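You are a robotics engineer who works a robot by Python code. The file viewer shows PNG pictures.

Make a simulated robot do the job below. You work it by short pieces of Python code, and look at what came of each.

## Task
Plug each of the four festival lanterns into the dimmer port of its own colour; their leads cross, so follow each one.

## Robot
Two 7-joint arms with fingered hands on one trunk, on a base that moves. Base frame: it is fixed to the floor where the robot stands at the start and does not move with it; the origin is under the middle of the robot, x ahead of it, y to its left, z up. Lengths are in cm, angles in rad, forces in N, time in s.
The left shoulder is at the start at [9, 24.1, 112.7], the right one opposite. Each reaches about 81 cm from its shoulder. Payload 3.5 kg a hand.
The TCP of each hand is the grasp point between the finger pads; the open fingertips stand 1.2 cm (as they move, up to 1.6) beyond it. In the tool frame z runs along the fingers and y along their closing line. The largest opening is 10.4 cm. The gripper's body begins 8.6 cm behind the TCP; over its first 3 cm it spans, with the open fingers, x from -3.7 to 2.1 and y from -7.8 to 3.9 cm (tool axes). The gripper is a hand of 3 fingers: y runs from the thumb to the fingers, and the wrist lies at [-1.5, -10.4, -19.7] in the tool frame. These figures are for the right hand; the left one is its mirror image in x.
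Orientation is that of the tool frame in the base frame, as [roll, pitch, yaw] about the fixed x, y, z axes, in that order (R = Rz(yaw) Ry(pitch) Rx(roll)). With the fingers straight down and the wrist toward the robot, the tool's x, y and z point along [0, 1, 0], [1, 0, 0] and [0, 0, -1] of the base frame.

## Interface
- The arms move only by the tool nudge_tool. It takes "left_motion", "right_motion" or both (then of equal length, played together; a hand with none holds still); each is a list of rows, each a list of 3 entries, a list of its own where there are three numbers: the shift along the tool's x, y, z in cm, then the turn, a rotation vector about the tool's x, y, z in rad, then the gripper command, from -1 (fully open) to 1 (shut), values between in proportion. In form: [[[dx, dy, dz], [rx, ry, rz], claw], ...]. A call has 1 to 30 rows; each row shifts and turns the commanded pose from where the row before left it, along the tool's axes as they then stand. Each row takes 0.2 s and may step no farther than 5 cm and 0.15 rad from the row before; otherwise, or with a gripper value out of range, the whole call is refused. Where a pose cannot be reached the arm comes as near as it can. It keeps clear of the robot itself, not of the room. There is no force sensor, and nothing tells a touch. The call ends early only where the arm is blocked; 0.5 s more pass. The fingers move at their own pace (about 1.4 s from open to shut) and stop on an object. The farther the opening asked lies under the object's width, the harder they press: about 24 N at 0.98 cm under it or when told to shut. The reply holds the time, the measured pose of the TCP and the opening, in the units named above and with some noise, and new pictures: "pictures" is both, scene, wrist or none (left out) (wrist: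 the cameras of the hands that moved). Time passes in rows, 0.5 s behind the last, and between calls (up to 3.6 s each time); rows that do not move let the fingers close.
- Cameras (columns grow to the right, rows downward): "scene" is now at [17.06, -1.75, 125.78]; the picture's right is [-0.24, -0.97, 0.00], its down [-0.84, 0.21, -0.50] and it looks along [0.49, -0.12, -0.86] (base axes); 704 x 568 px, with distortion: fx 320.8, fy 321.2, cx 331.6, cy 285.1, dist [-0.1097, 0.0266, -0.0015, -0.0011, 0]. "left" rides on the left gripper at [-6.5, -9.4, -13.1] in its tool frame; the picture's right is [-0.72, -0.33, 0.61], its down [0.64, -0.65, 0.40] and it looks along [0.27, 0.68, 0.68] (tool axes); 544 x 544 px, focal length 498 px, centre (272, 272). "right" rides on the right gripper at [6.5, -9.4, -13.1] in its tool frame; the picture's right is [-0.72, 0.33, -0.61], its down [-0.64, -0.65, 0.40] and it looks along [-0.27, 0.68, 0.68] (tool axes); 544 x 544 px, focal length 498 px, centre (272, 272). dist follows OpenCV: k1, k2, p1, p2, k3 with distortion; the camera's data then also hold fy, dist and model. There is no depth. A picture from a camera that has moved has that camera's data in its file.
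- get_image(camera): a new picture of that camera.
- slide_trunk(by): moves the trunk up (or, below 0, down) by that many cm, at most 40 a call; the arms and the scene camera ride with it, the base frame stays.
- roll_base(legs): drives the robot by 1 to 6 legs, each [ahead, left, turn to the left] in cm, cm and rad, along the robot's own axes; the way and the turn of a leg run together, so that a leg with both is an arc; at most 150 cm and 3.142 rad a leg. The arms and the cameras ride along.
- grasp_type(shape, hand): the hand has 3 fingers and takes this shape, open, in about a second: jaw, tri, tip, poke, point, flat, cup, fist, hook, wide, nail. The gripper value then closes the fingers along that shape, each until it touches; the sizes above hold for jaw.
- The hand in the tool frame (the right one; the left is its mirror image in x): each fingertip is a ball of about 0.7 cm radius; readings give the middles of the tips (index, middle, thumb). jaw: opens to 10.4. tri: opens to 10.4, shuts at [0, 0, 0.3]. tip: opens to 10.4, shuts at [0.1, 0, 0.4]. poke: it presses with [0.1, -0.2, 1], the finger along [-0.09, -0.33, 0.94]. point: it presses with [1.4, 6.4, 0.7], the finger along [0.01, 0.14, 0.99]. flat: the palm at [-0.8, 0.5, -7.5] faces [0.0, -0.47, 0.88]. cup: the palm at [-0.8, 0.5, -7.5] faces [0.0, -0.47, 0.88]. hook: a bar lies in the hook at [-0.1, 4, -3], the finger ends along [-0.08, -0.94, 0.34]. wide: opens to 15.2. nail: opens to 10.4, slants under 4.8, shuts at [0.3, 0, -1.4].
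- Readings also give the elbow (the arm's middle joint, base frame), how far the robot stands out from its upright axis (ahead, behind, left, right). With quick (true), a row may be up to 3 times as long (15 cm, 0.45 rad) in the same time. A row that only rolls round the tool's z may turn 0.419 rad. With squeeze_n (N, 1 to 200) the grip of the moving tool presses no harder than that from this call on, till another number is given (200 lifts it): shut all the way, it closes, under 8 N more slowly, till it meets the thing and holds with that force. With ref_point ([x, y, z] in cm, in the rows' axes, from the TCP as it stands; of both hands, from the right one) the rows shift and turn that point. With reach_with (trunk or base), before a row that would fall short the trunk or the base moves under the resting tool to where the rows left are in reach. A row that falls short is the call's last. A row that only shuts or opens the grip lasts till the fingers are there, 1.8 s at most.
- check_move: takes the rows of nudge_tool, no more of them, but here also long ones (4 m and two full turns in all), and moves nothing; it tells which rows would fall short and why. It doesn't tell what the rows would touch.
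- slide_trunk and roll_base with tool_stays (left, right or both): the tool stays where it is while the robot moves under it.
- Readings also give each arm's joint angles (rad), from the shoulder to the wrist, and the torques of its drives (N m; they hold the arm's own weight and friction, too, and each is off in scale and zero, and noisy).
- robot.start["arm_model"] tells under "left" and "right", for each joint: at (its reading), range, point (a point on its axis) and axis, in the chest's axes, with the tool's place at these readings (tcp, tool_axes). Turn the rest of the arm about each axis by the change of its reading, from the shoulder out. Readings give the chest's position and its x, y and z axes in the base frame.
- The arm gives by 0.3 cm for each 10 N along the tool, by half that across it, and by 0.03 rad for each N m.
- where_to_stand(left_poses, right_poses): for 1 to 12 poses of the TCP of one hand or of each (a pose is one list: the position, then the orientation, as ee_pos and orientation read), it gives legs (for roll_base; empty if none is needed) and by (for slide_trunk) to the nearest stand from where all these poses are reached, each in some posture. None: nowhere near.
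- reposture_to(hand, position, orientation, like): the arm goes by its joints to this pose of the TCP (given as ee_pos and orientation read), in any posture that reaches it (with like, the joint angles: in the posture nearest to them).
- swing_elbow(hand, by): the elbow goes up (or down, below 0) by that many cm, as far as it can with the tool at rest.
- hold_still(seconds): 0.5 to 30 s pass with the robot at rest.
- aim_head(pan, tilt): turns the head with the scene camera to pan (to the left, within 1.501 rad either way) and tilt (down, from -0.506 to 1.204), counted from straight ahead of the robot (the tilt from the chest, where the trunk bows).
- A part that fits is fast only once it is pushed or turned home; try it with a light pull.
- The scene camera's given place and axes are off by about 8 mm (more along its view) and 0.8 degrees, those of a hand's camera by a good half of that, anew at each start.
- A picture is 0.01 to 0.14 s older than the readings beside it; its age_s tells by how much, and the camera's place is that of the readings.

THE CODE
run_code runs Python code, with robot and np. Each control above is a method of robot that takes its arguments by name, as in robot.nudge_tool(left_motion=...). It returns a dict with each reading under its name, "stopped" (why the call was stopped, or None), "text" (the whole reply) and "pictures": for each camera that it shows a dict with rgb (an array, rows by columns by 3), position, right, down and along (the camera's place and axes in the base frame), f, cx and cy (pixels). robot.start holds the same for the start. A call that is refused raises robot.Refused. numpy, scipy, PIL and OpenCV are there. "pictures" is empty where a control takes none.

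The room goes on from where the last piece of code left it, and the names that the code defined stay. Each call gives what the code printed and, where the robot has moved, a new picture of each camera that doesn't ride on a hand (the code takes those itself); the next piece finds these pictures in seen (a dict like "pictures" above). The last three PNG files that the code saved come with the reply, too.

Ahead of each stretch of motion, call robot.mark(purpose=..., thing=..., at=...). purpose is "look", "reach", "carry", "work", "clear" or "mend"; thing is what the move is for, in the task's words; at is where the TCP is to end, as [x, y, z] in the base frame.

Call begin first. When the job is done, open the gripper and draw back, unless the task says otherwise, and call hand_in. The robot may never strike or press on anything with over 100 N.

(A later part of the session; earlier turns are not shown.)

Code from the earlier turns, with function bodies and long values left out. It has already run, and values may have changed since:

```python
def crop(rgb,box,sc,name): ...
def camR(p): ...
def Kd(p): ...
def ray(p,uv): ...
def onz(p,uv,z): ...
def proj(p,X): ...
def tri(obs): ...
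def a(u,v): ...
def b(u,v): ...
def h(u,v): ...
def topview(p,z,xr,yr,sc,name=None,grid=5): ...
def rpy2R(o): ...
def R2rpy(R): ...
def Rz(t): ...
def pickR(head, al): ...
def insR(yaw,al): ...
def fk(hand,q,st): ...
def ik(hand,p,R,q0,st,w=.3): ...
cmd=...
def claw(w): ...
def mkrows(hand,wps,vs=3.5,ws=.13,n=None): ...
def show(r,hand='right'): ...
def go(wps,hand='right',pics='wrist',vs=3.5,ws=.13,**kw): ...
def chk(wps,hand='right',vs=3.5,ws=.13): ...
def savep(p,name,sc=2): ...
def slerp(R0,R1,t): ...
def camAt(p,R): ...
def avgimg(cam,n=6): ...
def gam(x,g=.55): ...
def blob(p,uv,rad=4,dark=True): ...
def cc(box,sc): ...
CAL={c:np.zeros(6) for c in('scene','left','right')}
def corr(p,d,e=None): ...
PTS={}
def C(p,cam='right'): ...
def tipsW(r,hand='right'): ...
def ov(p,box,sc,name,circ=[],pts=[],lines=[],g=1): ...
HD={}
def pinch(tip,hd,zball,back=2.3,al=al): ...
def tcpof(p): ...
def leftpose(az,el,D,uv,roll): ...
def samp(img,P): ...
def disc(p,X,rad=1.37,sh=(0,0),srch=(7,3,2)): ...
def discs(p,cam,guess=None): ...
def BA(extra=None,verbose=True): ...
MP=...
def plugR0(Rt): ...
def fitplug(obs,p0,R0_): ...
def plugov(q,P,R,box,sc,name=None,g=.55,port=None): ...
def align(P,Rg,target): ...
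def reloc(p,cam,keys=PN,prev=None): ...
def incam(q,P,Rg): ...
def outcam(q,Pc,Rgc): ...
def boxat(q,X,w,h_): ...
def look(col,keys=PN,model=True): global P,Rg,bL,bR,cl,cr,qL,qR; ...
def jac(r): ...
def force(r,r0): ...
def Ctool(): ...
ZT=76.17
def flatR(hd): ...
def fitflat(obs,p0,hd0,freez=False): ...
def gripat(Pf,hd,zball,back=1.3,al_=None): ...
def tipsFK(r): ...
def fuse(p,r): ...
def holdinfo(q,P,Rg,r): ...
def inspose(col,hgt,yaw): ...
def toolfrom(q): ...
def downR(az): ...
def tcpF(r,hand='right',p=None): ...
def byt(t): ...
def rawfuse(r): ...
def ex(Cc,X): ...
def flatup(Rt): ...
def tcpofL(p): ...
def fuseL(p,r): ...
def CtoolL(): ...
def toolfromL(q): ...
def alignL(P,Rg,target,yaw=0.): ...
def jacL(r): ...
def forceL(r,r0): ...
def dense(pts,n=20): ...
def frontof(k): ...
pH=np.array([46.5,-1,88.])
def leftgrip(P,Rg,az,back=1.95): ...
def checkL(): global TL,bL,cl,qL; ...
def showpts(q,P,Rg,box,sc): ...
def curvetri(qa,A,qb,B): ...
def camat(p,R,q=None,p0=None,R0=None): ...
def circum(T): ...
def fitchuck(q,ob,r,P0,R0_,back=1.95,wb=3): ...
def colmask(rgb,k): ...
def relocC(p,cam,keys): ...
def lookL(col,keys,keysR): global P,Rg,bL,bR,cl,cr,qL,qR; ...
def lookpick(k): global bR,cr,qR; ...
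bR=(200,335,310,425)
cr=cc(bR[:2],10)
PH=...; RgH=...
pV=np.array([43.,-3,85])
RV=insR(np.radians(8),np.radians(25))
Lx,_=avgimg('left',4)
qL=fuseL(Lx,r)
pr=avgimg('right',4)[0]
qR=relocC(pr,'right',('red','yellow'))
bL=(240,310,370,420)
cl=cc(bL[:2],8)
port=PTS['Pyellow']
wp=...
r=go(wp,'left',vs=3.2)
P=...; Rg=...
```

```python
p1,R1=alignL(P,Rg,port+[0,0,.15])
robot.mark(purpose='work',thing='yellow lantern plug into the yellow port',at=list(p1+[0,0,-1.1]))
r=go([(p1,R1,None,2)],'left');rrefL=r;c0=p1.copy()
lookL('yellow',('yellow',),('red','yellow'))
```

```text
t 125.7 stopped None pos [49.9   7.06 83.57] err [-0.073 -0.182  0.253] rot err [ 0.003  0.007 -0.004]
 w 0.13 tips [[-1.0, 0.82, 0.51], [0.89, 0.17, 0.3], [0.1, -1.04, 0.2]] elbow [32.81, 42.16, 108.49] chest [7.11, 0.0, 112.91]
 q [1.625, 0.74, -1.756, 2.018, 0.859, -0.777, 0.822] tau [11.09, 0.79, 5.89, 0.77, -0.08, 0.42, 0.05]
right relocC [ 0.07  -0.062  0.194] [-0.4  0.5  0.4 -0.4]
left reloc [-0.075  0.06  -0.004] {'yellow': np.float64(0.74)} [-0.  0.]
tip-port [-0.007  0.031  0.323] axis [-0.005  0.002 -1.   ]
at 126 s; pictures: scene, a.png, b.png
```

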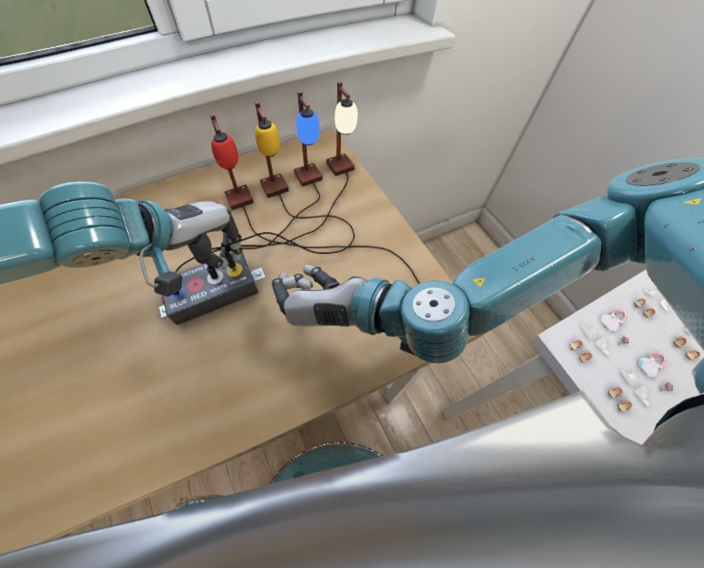

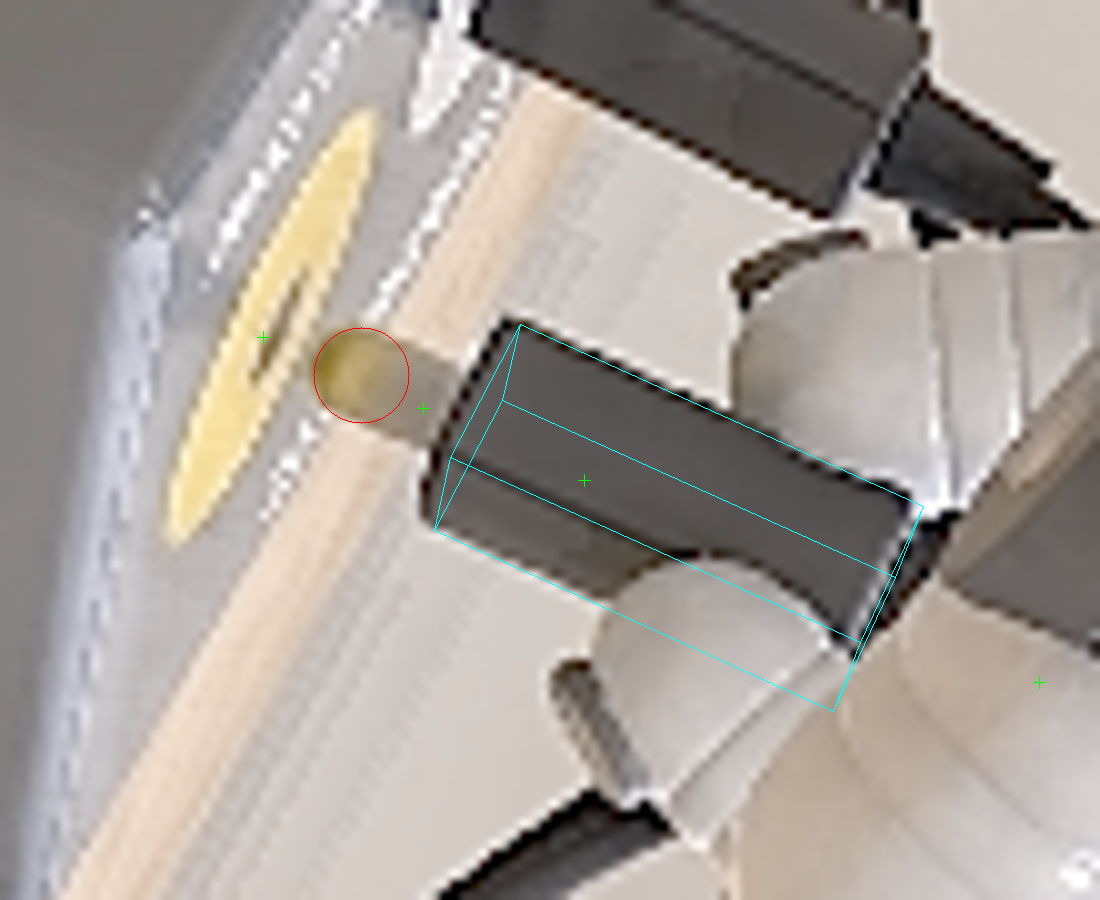

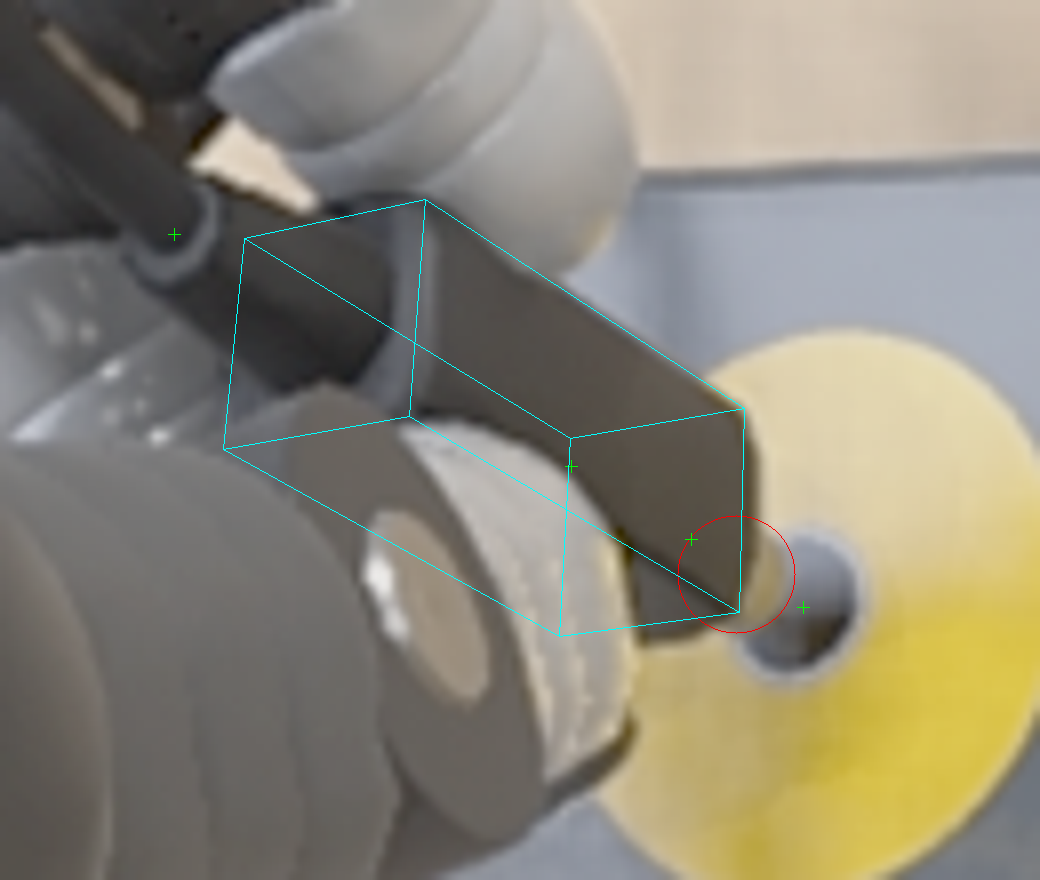

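```python
c0=c0+[-.03,.01,0]
r=go([(c0+[0,0,-.5],None,None,1),(c0+[-.07,.05,-1.15],None,None,2)],'left');print('F',forceL(r,rrefL))
lookL('yellow',('yellow',),('red','yellow'))
```

```text
t 126.7 stopped None pos [49.71  7.18 82.74] err [-0.163 -0.122  0.573] rot err [-0.003 -0.    -0.003]
 w 0.07 tips [[-1.0, 0.82, 0.51], [0.87, 0.01, 0.29], [0.07, -0.8, 0.28]] elbow [32.87, 42.33, 108.05] chest [7.05, -0.01, 112.93]
 q [1.6, 0.742, -1.756, 2.012, 0.827, -0.764, 0.829] tau [7.54, 1.15, 3.09, 0.53, 0.03, -0.31, -0.02]
F [ 0.774 -0.295  7.269]
right relocC [ 0.025 -0.087  0.251] [-0.6  0.6  0.6 -0.6]
left reloc [ 0.099  0.009 -0.013] {'yellow': np.float64(0.75)} [0. 0.]
tip-port [-0.05   0.046 -0.553] axis [-0.  0. -1.]
at 127 s; pictures: scene, a.png, b.png
```

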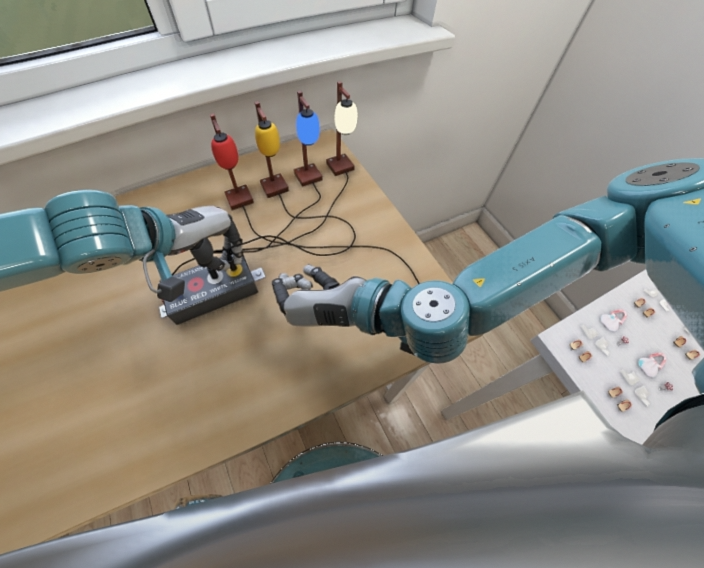

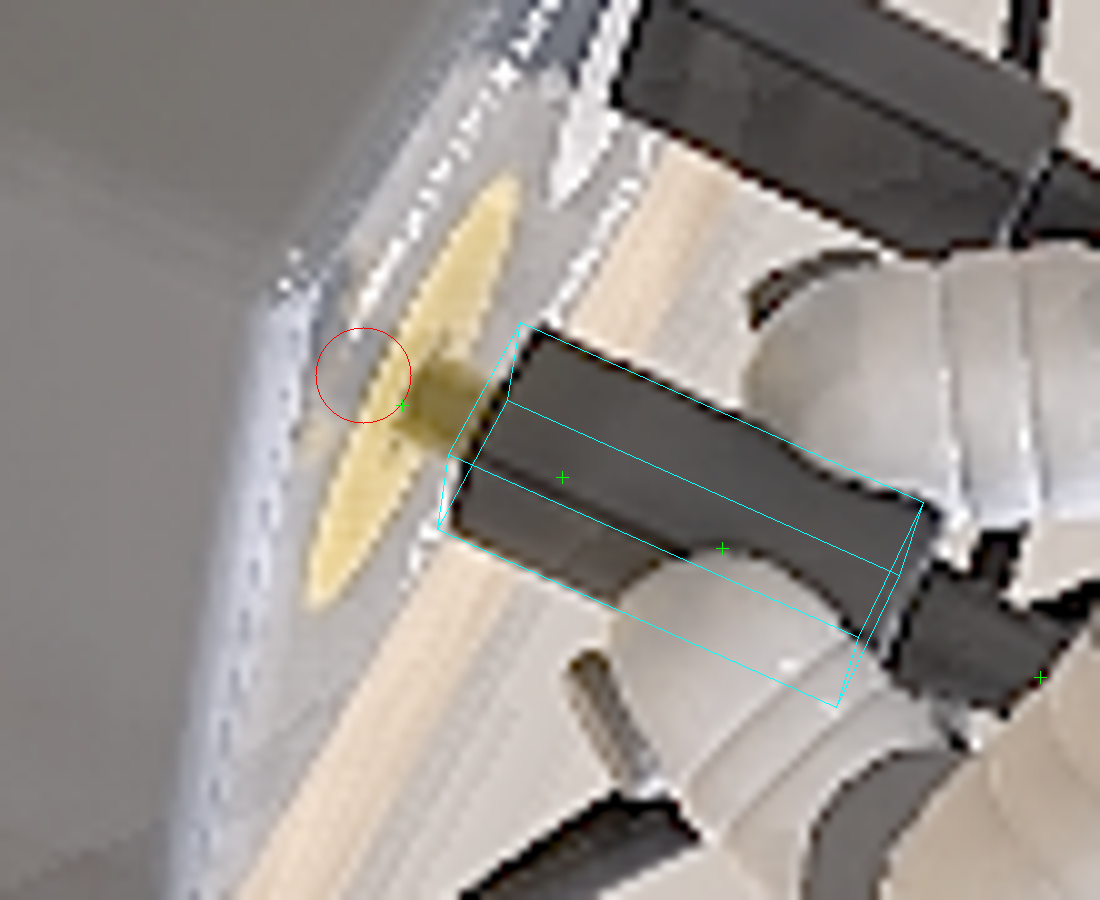

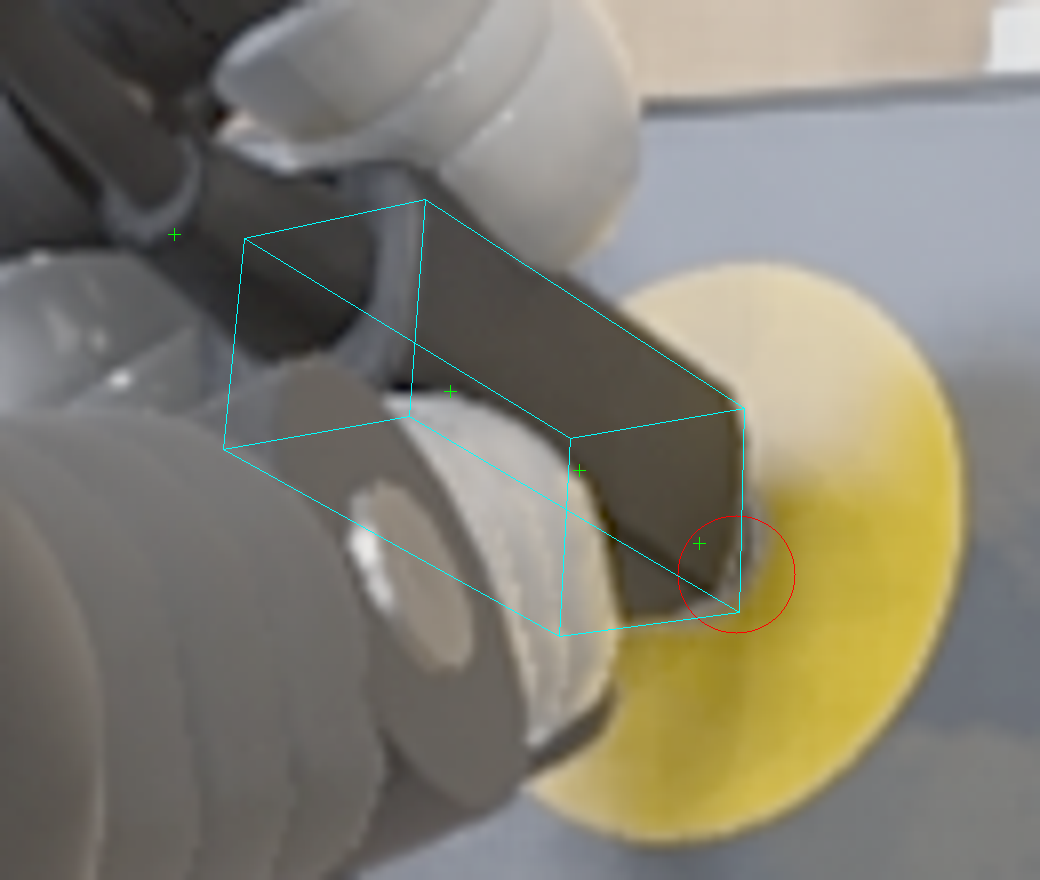

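```python
r=go([(c0+[-.13,.1,-2.1],None,None,3)],'left');print('F',forceL(r,rrefL))
lookL('yellow',('yellow',),('red','yellow'))
```

```text
t 127.5 stopped None pos [49.77  7.18 82.02] err [-0.043 -0.172  0.803] rot err [-0.005 -0.001 -0.003]
 w 0.0 tips [[-1.16, 0.9, 0.56], [0.87, 0.01, 0.29], [0.07, -0.8, 0.28]] elbow [32.64, 42.54, 107.83] chest [6.9, 0.06, 113.02]
 q [1.581, 0.742, -1.756, 2.004, 0.806, -0.754, 0.831] tau [4.53, 0.99, 0.36, 0.17, 0.48, -0.68, -0.1]
F [ 1.033  0.593 14.379]
right relocC [ 0.001  0.059 -0.047] [-0.4 -0.4  0.3  0.4]
left reloc [-0.039  0.095 -0.015] {'yellow': np.float64(0.67)} [-0.  0.]
tip-port [-0.013  0.05  -1.156] axis [ 0.003 -0.004 -1.   ]
at 128 s; pictures: scene, a.png, b.png
```

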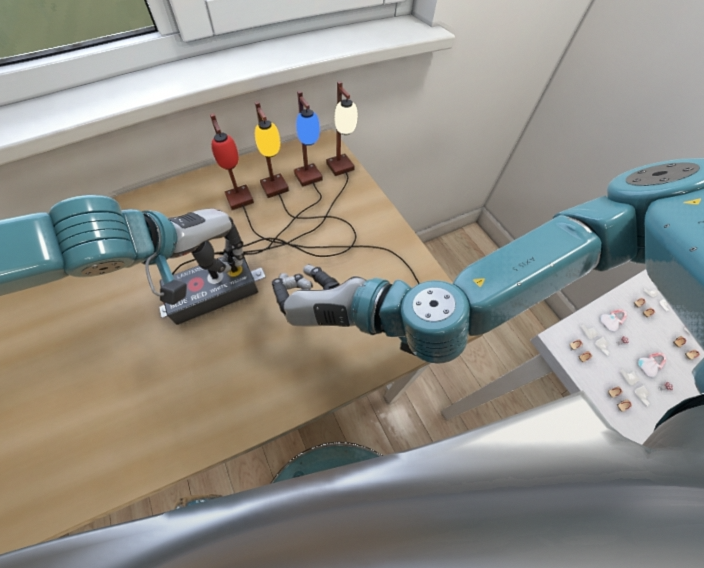

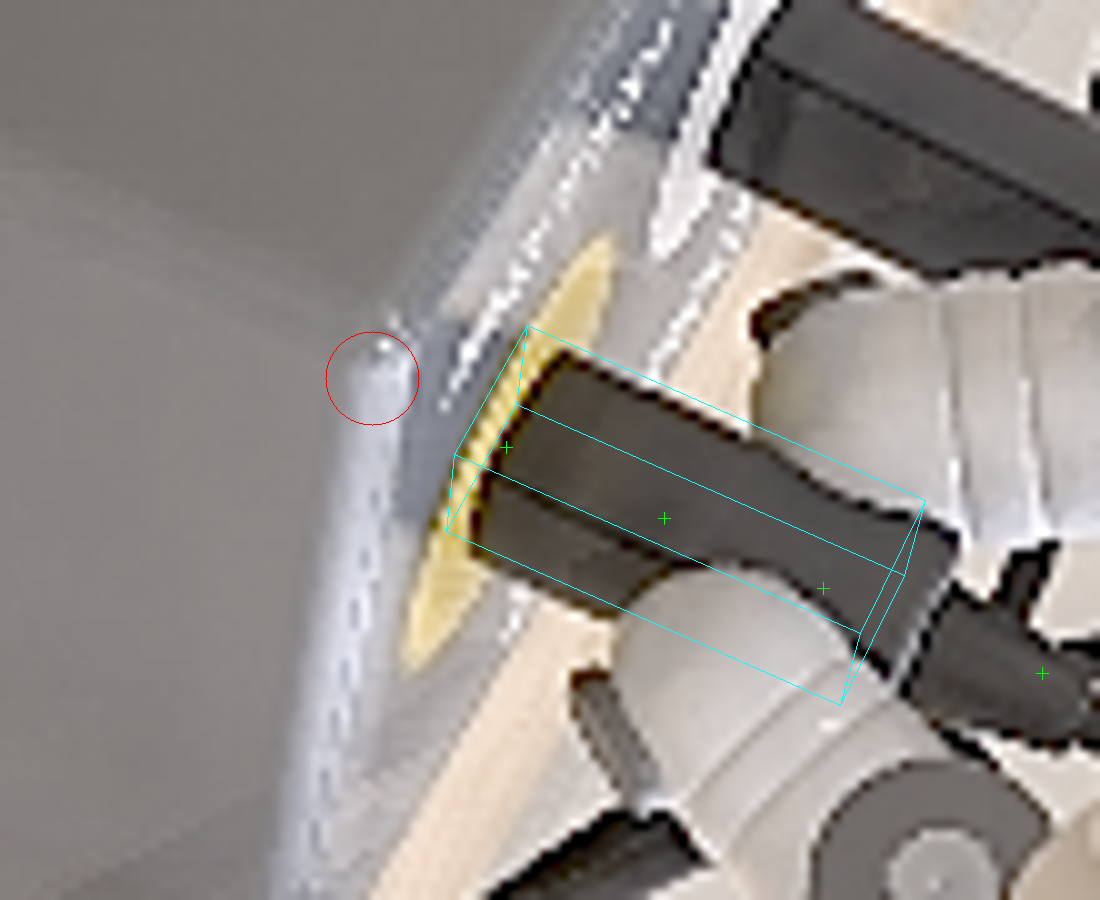

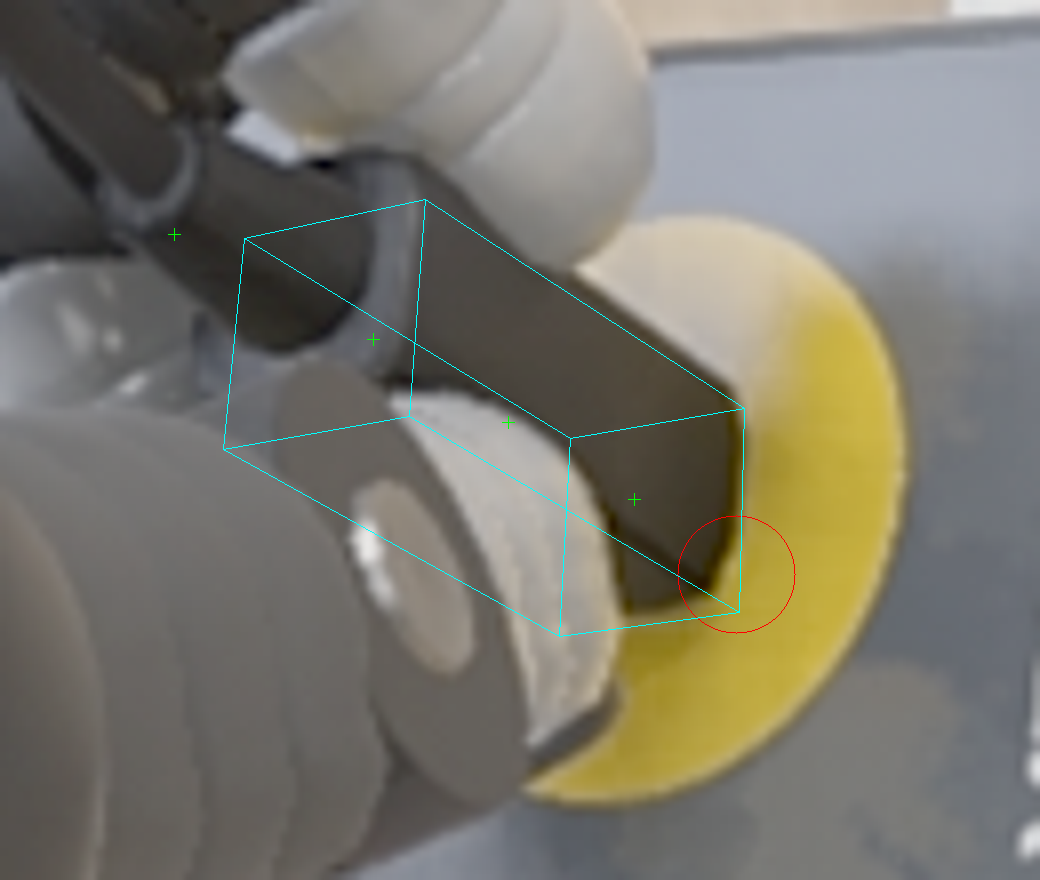

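```python
r=go([(c0+[-.05,.05,-1.3],None,None,2),(c0+[-.04,.04,-1.05],None,None,1)],'left');print('F',forceL(r,rrefL))
lookL('yellow',('yellow',),('red','yellow'))
```

```text
t 129.0 stopped None pos [49.86  7.53 82.37] err [-0.043  0.238  0.103] rot err [ 0.001  0.006 -0.003]
 w 0.0 tips [[-1.16, 0.9, 0.56], [0.84, 0.05, 0.26], [-0.04, -0.88, 0.21]] elbow [32.81, 42.27, 108.05] chest [7.09, -0.06, 112.93]
 q [1.592, 0.74, -1.754, 2.004, 0.831, -0.764, 0.819] tau [12.79, 1.42, 7.31, 0.76, -0.48, 0.57, 0.04]
F [-0.088 -1.537 -4.186]
right relocC [ 0.006  0.068 -0.032] [-0.4 -0.4  0.3  0.4]
left reloc [ 0.059  0.085 -0.025] {'yellow': np.float64(0.66)} [0. 0.]
tip-port [ 0.015  0.17  -0.85 ] axis [-0.006  0.003 -1.   ]
at 129 s; pictures: scene, a.png, b.png
```

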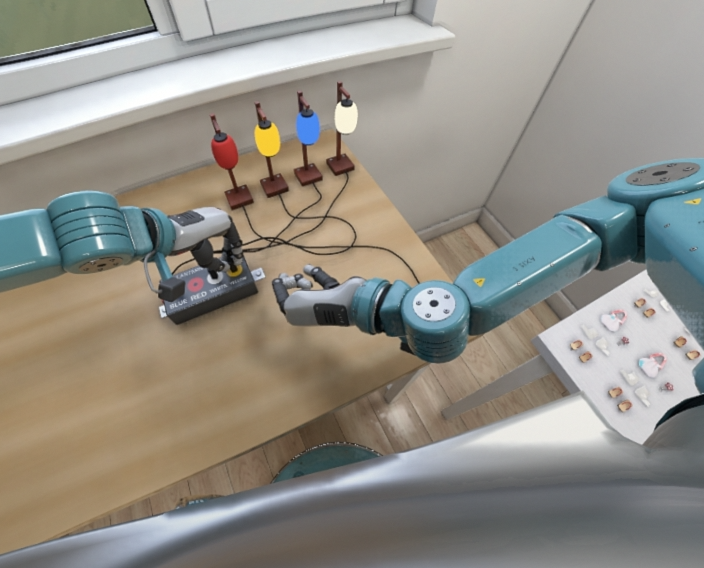

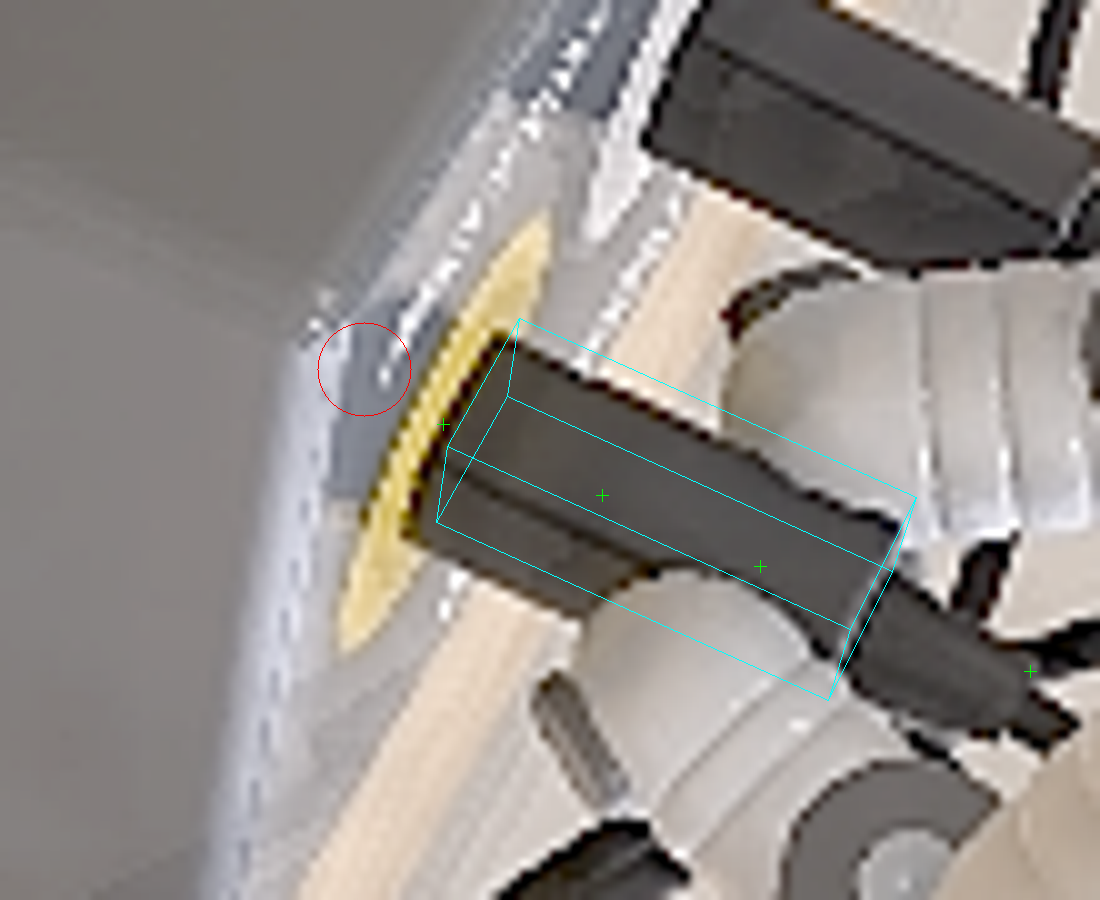

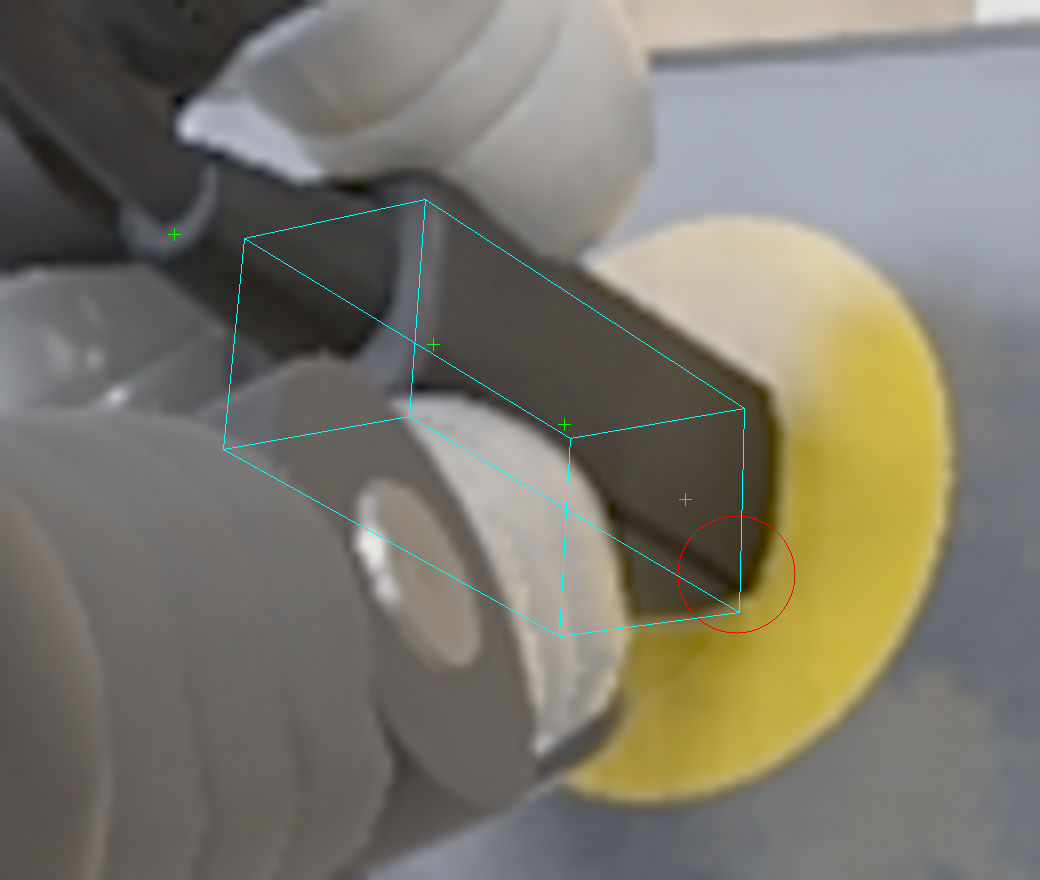

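```python
pS=np.array([46.,14,92]);RS=leftgrip(PH,np.diag([1,-1,-1.]),np.radians(-45))[1]
robot.mark(purpose='clear',thing='yellow lantern plug',at=list(pS))
r=go([(c0+[0,0,-1.15],None,claw(1.8),1),(c0+[0,.2,2.2],None,None,2),(c0+[-1,2,6],slerp(cmd['left'][1],RS,.5),None,1),(pS,RS,claw(1.9),2)],'left')
Lx,_=avgimg('left',4);qL=reloc(Lx,'left',('red',));savep(Lx,'left.png');pr=avgimg('right',4)[0];qR=relocC(pr,'right',('red',));savep(pr,'right.png')
S=avgimg('scene',6)[0];qS=corr(S,CAL['scene']);crop(gam(S['rgb'],.8),(150,160,470,360),3.6,'s.png')
```

```text
t 131.3 stopped None pos [45.94 13.91 92.17] err [-0.06 -0.09  0.17] rot err [-0.004  0.005  0.003]
 w 1.89 tips [[-0.9, 1.51, 0.4], [0.87, 1.58, 0.39], [0.04, -1.86, 0.26]] elbow [28.1, 47.79, 114.12] chest [7.06, -0.05, 112.93]
 q [1.868, 0.991, -1.709, 2.236, 1.243, -0.925, 0.583] tau [8.32, 0.1, 5.53, -0.03, -0.14, 0.46, 0.04]
left reloc [-0.031  0.128 -0.023] {'red': np.float64(1.0)} [-0.   0.1]
right relocC [-0.046  0.019 -0.   ] [-0.  0.]
at 131 s; pictures: scene, left.png, right.png, s.png
```

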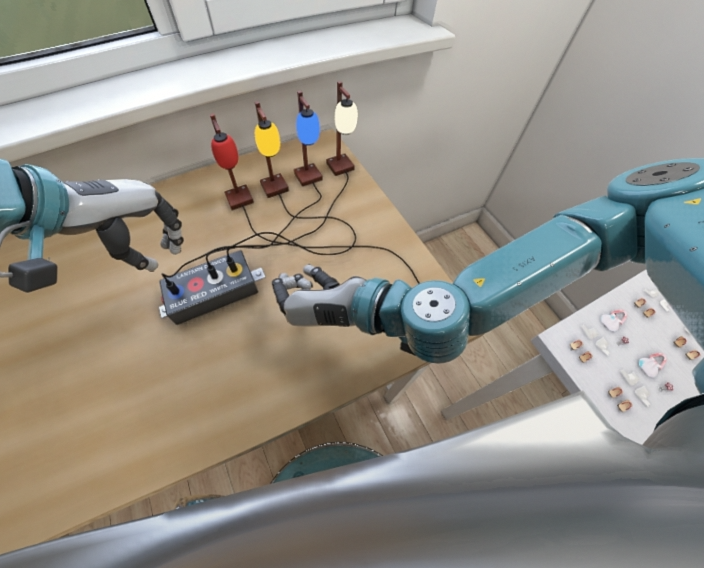

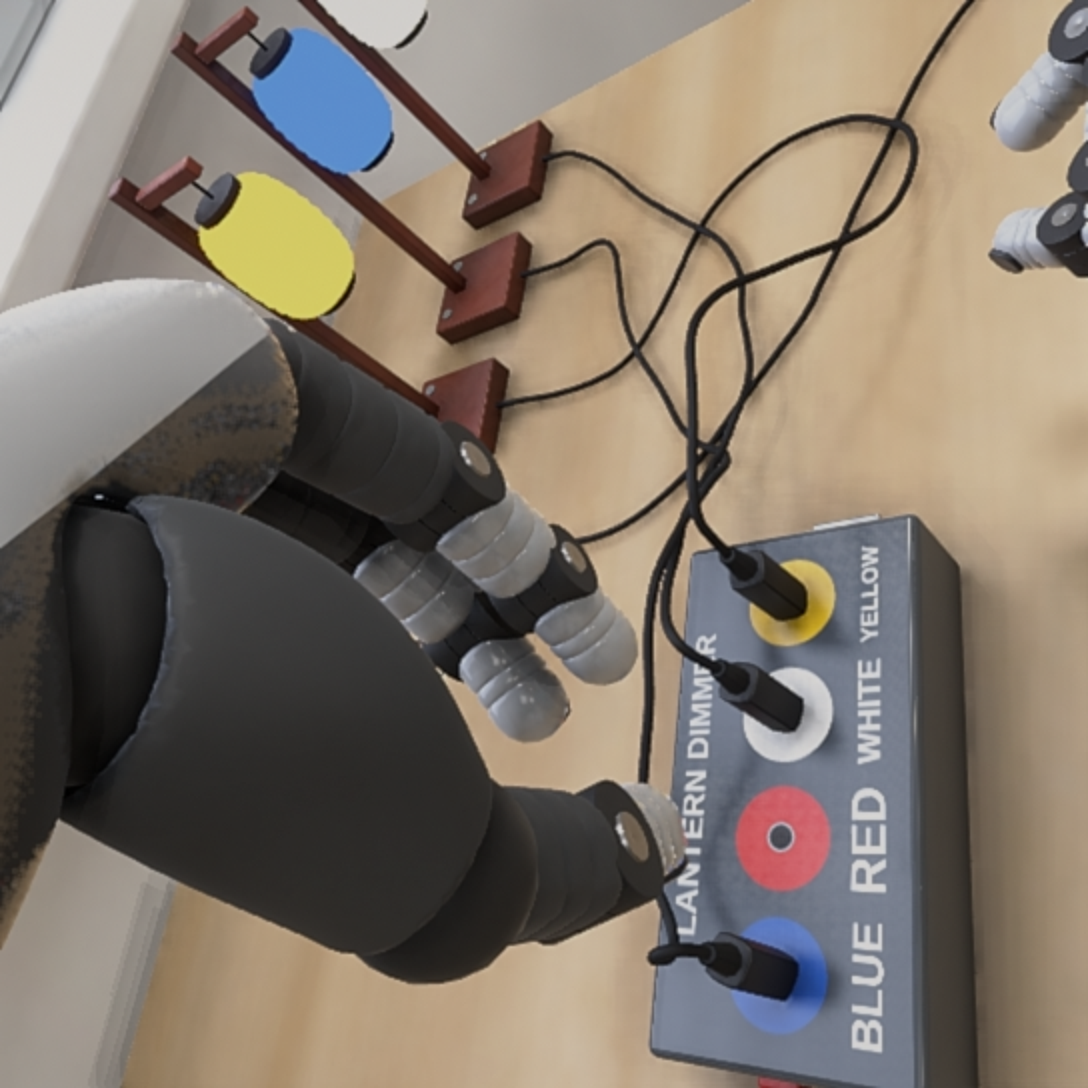

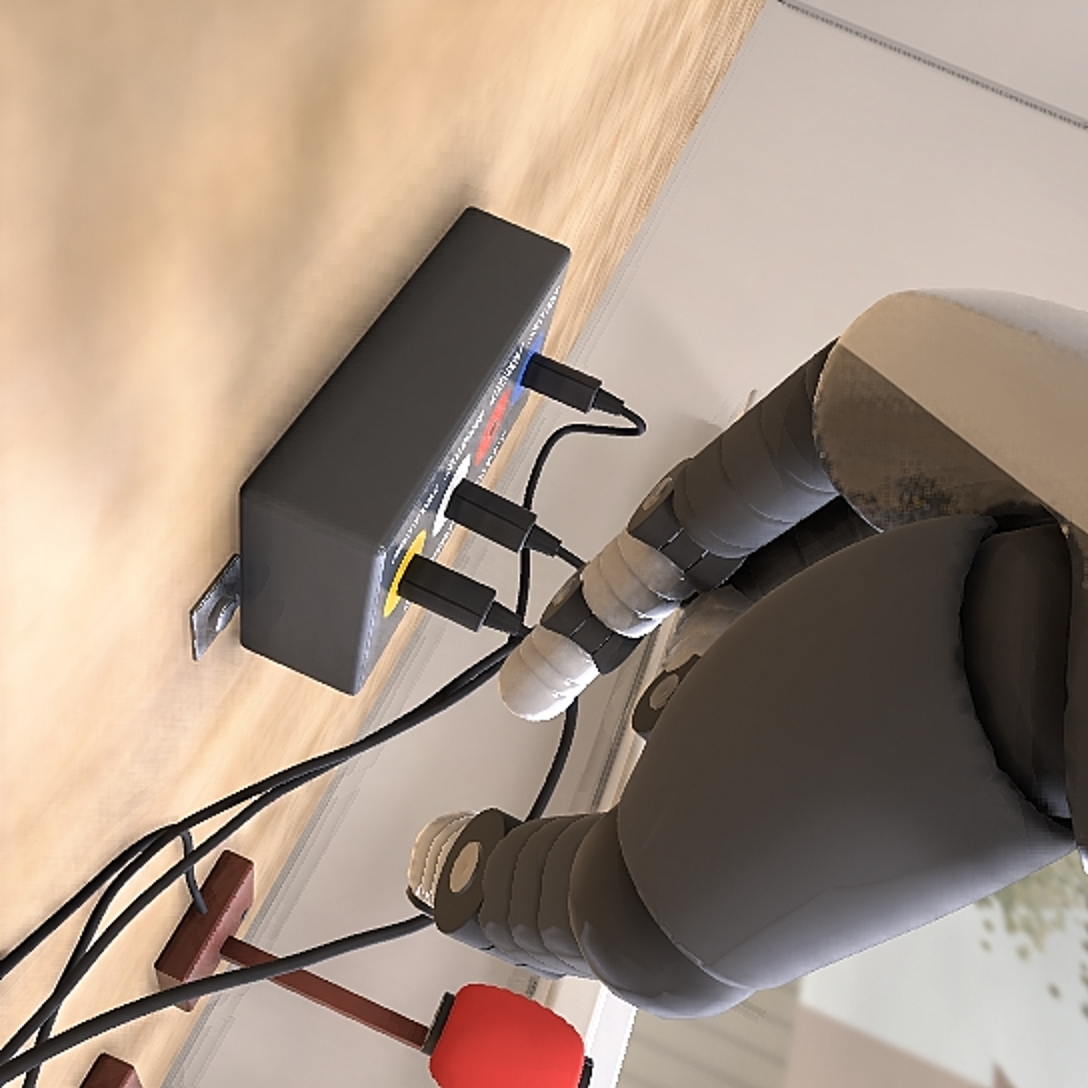

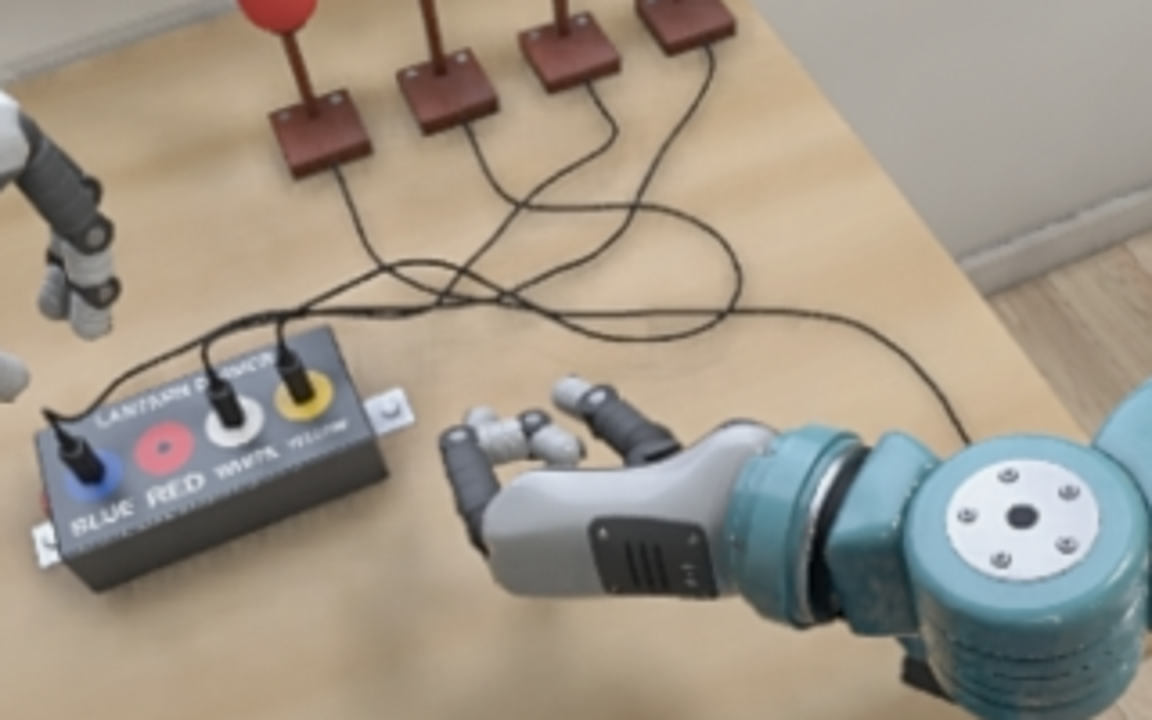

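```python
pg,R0=gripat(frontof('red'),HD['red'],ZT+.62,back=.5,al_=0.)
wp=[((39.5,-13,86),slerp(RV,R0,.45),None),(pg+[1,2,5],slerp(RV,R0,.9),None),(pg+[0,0,1.3],R0,claw(1.7))]
chk(wp+[(pg,R0,None)])
rows,_=mkrows('right',wp);ck=robot.check_move(right_motion=rows)
if 'every row is in reach' in ck['text']:
    robot.mark(purpose='reach',thing='red lantern plug',at=list(pg))
    r=go(wp,'right');lookpick('red')
```

```text
11 every row is in reach
right fingertips at the last pose, as now bent (base frame): [[34.1, -23.0, 76.5], [35.1, -25.1, 81.7], [34.3, -26.7, 76.7]]
t 133.7 stopped None pos [ 34.11 -24.84  78.25] err [-0.113 -0.143 -0.2  ] rot err [-0.    -0.003 -0.001]
 w 1.4 tips [[-0.02, 1.5, 0.47], [-0.89, -0.36, -4.75], [0.06, -1.64, 0.34]] elbow [19.16, -52.66, 111.55] chest [7.12, -0.01, 113.08]
 q [1.827, 1.311, -2.196, 2.143, 1.925, -0.696, -1.169] tau [7.8, 0.5, 4.38, 1.91, 0.34, 0.28, 0.25]
tip [233. 241.]; ball [269. 269.]; FL [440. 254.]; FR [378. 388.]; FLb [352. 297.]; FRb [289. 427.]; RL [748. 494.]; RR [700. 631.]; RLb [653. 527.]; RRb [603. 660.]; relief [794. 667.];
at 134 s; pictures: scene, a.png, right.png
```

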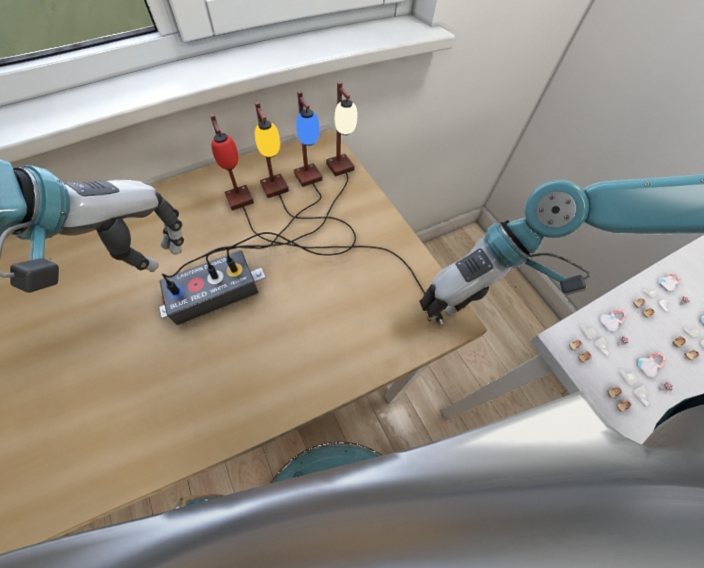

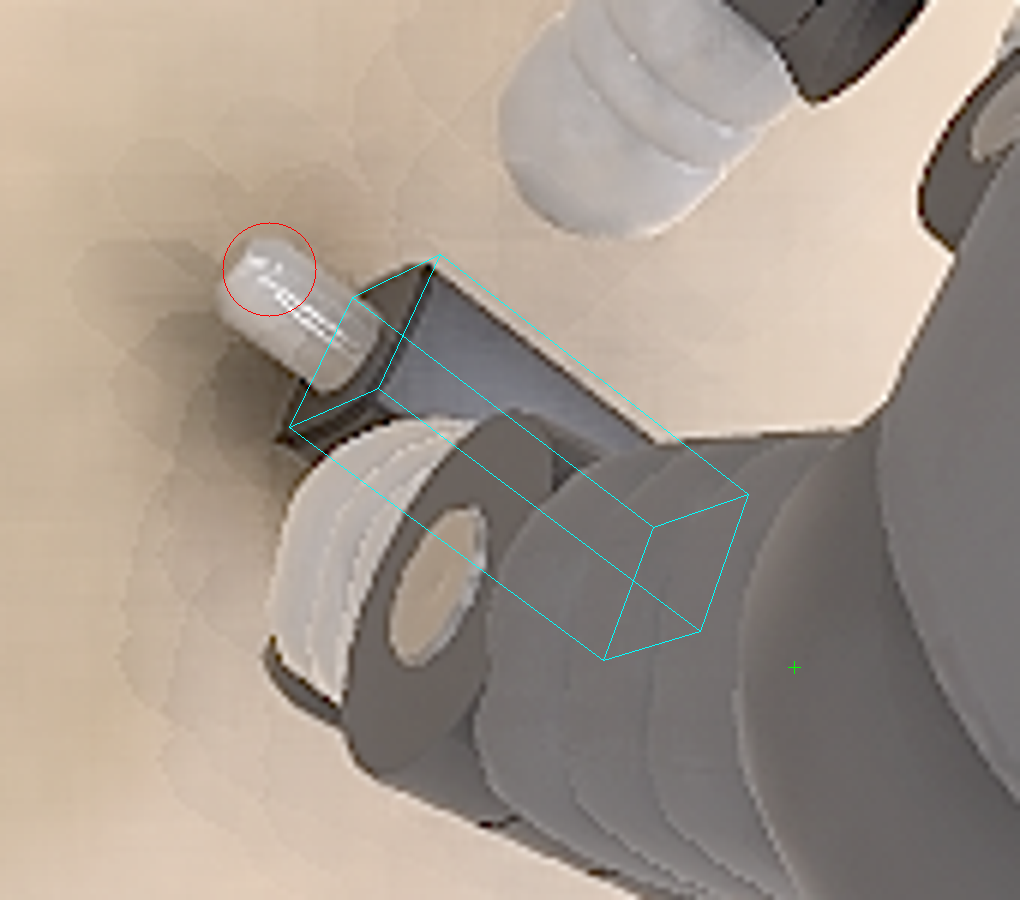

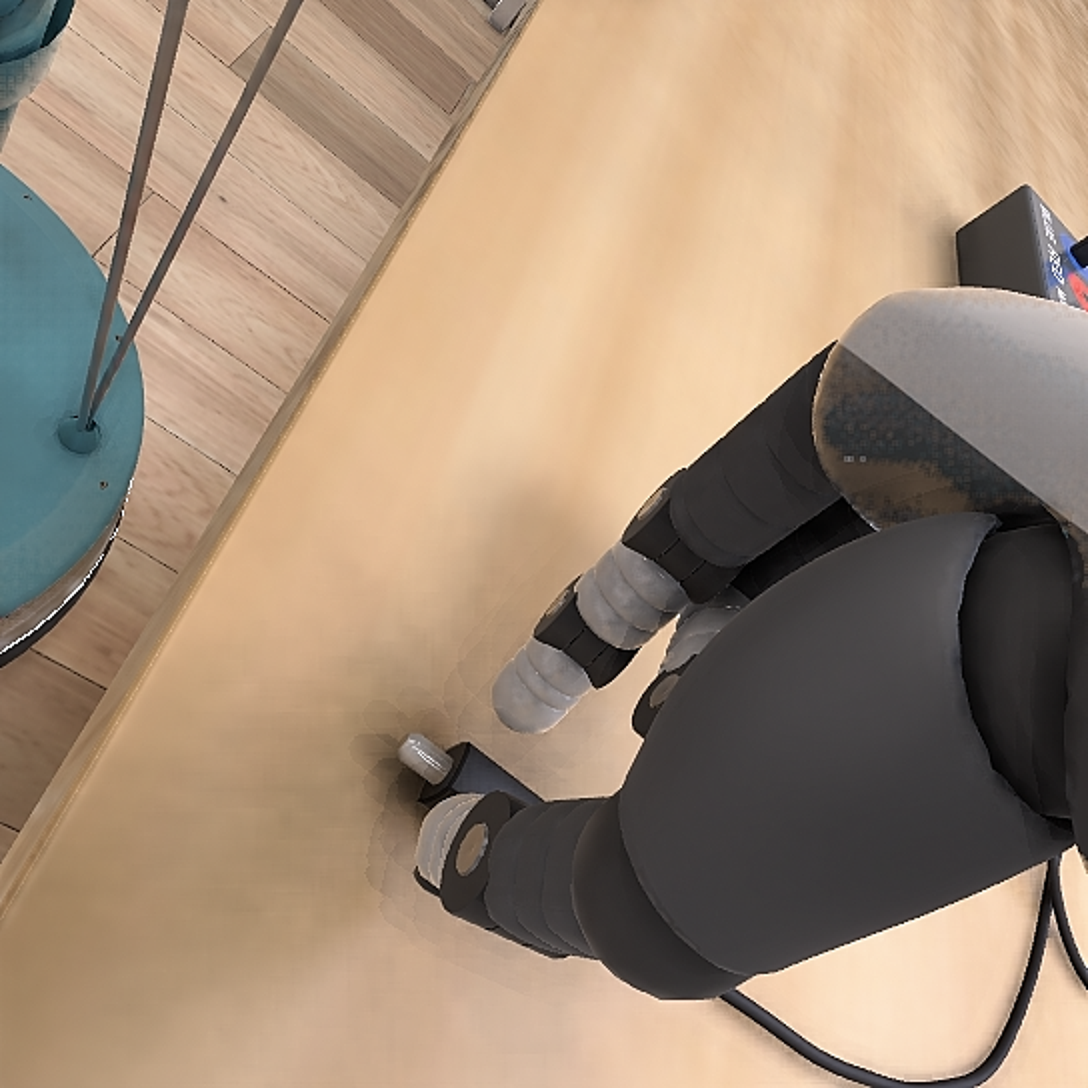

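```python
Pf,hd=fitflat([(qR,{'ball':cr(264,282),'FL':cr(427,263),'FR':cr(368,400),'FRb':cr(277,438)})],frontof('red'),HD['red'])
rr=dict(r);rr['chest position']=[7.05,.05,113.1]
d=(fk('right',r['right_joint angles'],rr)[0]+tcpof(avgimg('right',6)[0])[0])/2-cmd['right'][0];print(d)
pg,R0=gripat(Pf,hd,ZT+.62,back=.5,al_=0.);pg=pg-np.clip(d,-.15,.15)*[.8,.8,.4]
r=go([(pg,R0,None,2),(None,None,1.,1),(None,None,1.,2)],'right',squeeze_n=8)
pH=np.array([44.,3,88]);RH=insR(0.,0.)
robot.mark(purpose='carry',thing='red lantern plug to the left hand',at=list(pH))
r=go([(pg+[.2,.5,2],None,None,2)],'right')
qR=fuse(avgimg('right',4)[0],r);bR=(200,335,310,425);cr=cc(bR[:2],10)
Pp=Pf+[.2,.5,2];plugov(qR,Pp,flatR(hd),bR,10,'a.png')
wp=[([36,-14,82.5],slerp(R0,RH,.2),None),([40,-4,86],slerp(R0,RH,.55),None),(pH,RH,None)];chk(wp)
for az in (-10,5):
    p_,R_=leftgrip(pH+[.55,-.15,-.6],np.diag([1,-1,-1.]),np.radians(az));chk([(p_,R_,None)],'left')
```

```text
res [-0.8 -0.3  0.4  0.3  0.  -0.1  0.4  0.1 -0. ] P [ 33.728 -24.843  76.67 ] hd -175.7730122038119
[-0.159 -0.067 -0.104]
t 135.8 stopped None pos [ 34.17 -24.7   77.31] err [-0.173  0.002  0.119] rot err [ 0.004 -0.002 -0.   ]
 w 0.34 tips [[0.14, 0.9, 0.47], [-0.89, -0.32, -5.35], [-0.05, -1.22, 0.31]] elbow [19.74, -52.54, 111.3] chest [7.08, 0.03, 113.08]
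 q [1.791, 1.286, -2.194, 2.115, 1.937, -0.672, -1.203] tau [6.52, 0.93, 3.04, 0.54, -0.23, -0.12, 0.14]
t 136.7 stopped None pos [ 34.42 -24.4   79.06] err [-0.123 -0.198 -0.131] rot err [ 0.001 -0.004 -0.002]
 w 0.19 tips [[0.07, 0.91, 0.52], [-0.92, -0.2, -5.91], [-0.05, -1.22, 0.31]] elbow [19.45, -52.45, 111.61] chest [7.11, -0.01, 113.08]
 q [1.829, 1.3, -2.169, 2.147, 1.925, -0.716, -1.148] tau [7.26, -0.18, 4.91, 1.53, 0.5, 0.15, 0.21]
15 right hand would fall short: row 7, 8 (row 7: joint 4 at its end (1 is at the shoulder); short by 1.7 cm and 0.087 rad; another posture of the arm reaches the last pose; with reach_with the robot looks for a place from which the rows are in reach)
right fingertips at the last pose, as now bent (base frame): [[44.5, 3.8, 87.8], [38.1, 2.7, 88.7], [44.3, 1.7, 87.9]]
5 every row is in reach
left fingertips at the last pose, as now bent (base frame): [[45.8, 1.7, 89.5], [46.1, 3.5, 89.5], [42.6, 3.2, 89.6]]
7 every row is in reach
left fingertips at the last pose, as now bent (base frame): [[46.1, 2.1, 89.5], [45.9, 3.9, 89.5], [42.6, 2.7, 89.6]]
at 137 s; pictures: scene, a.png
```

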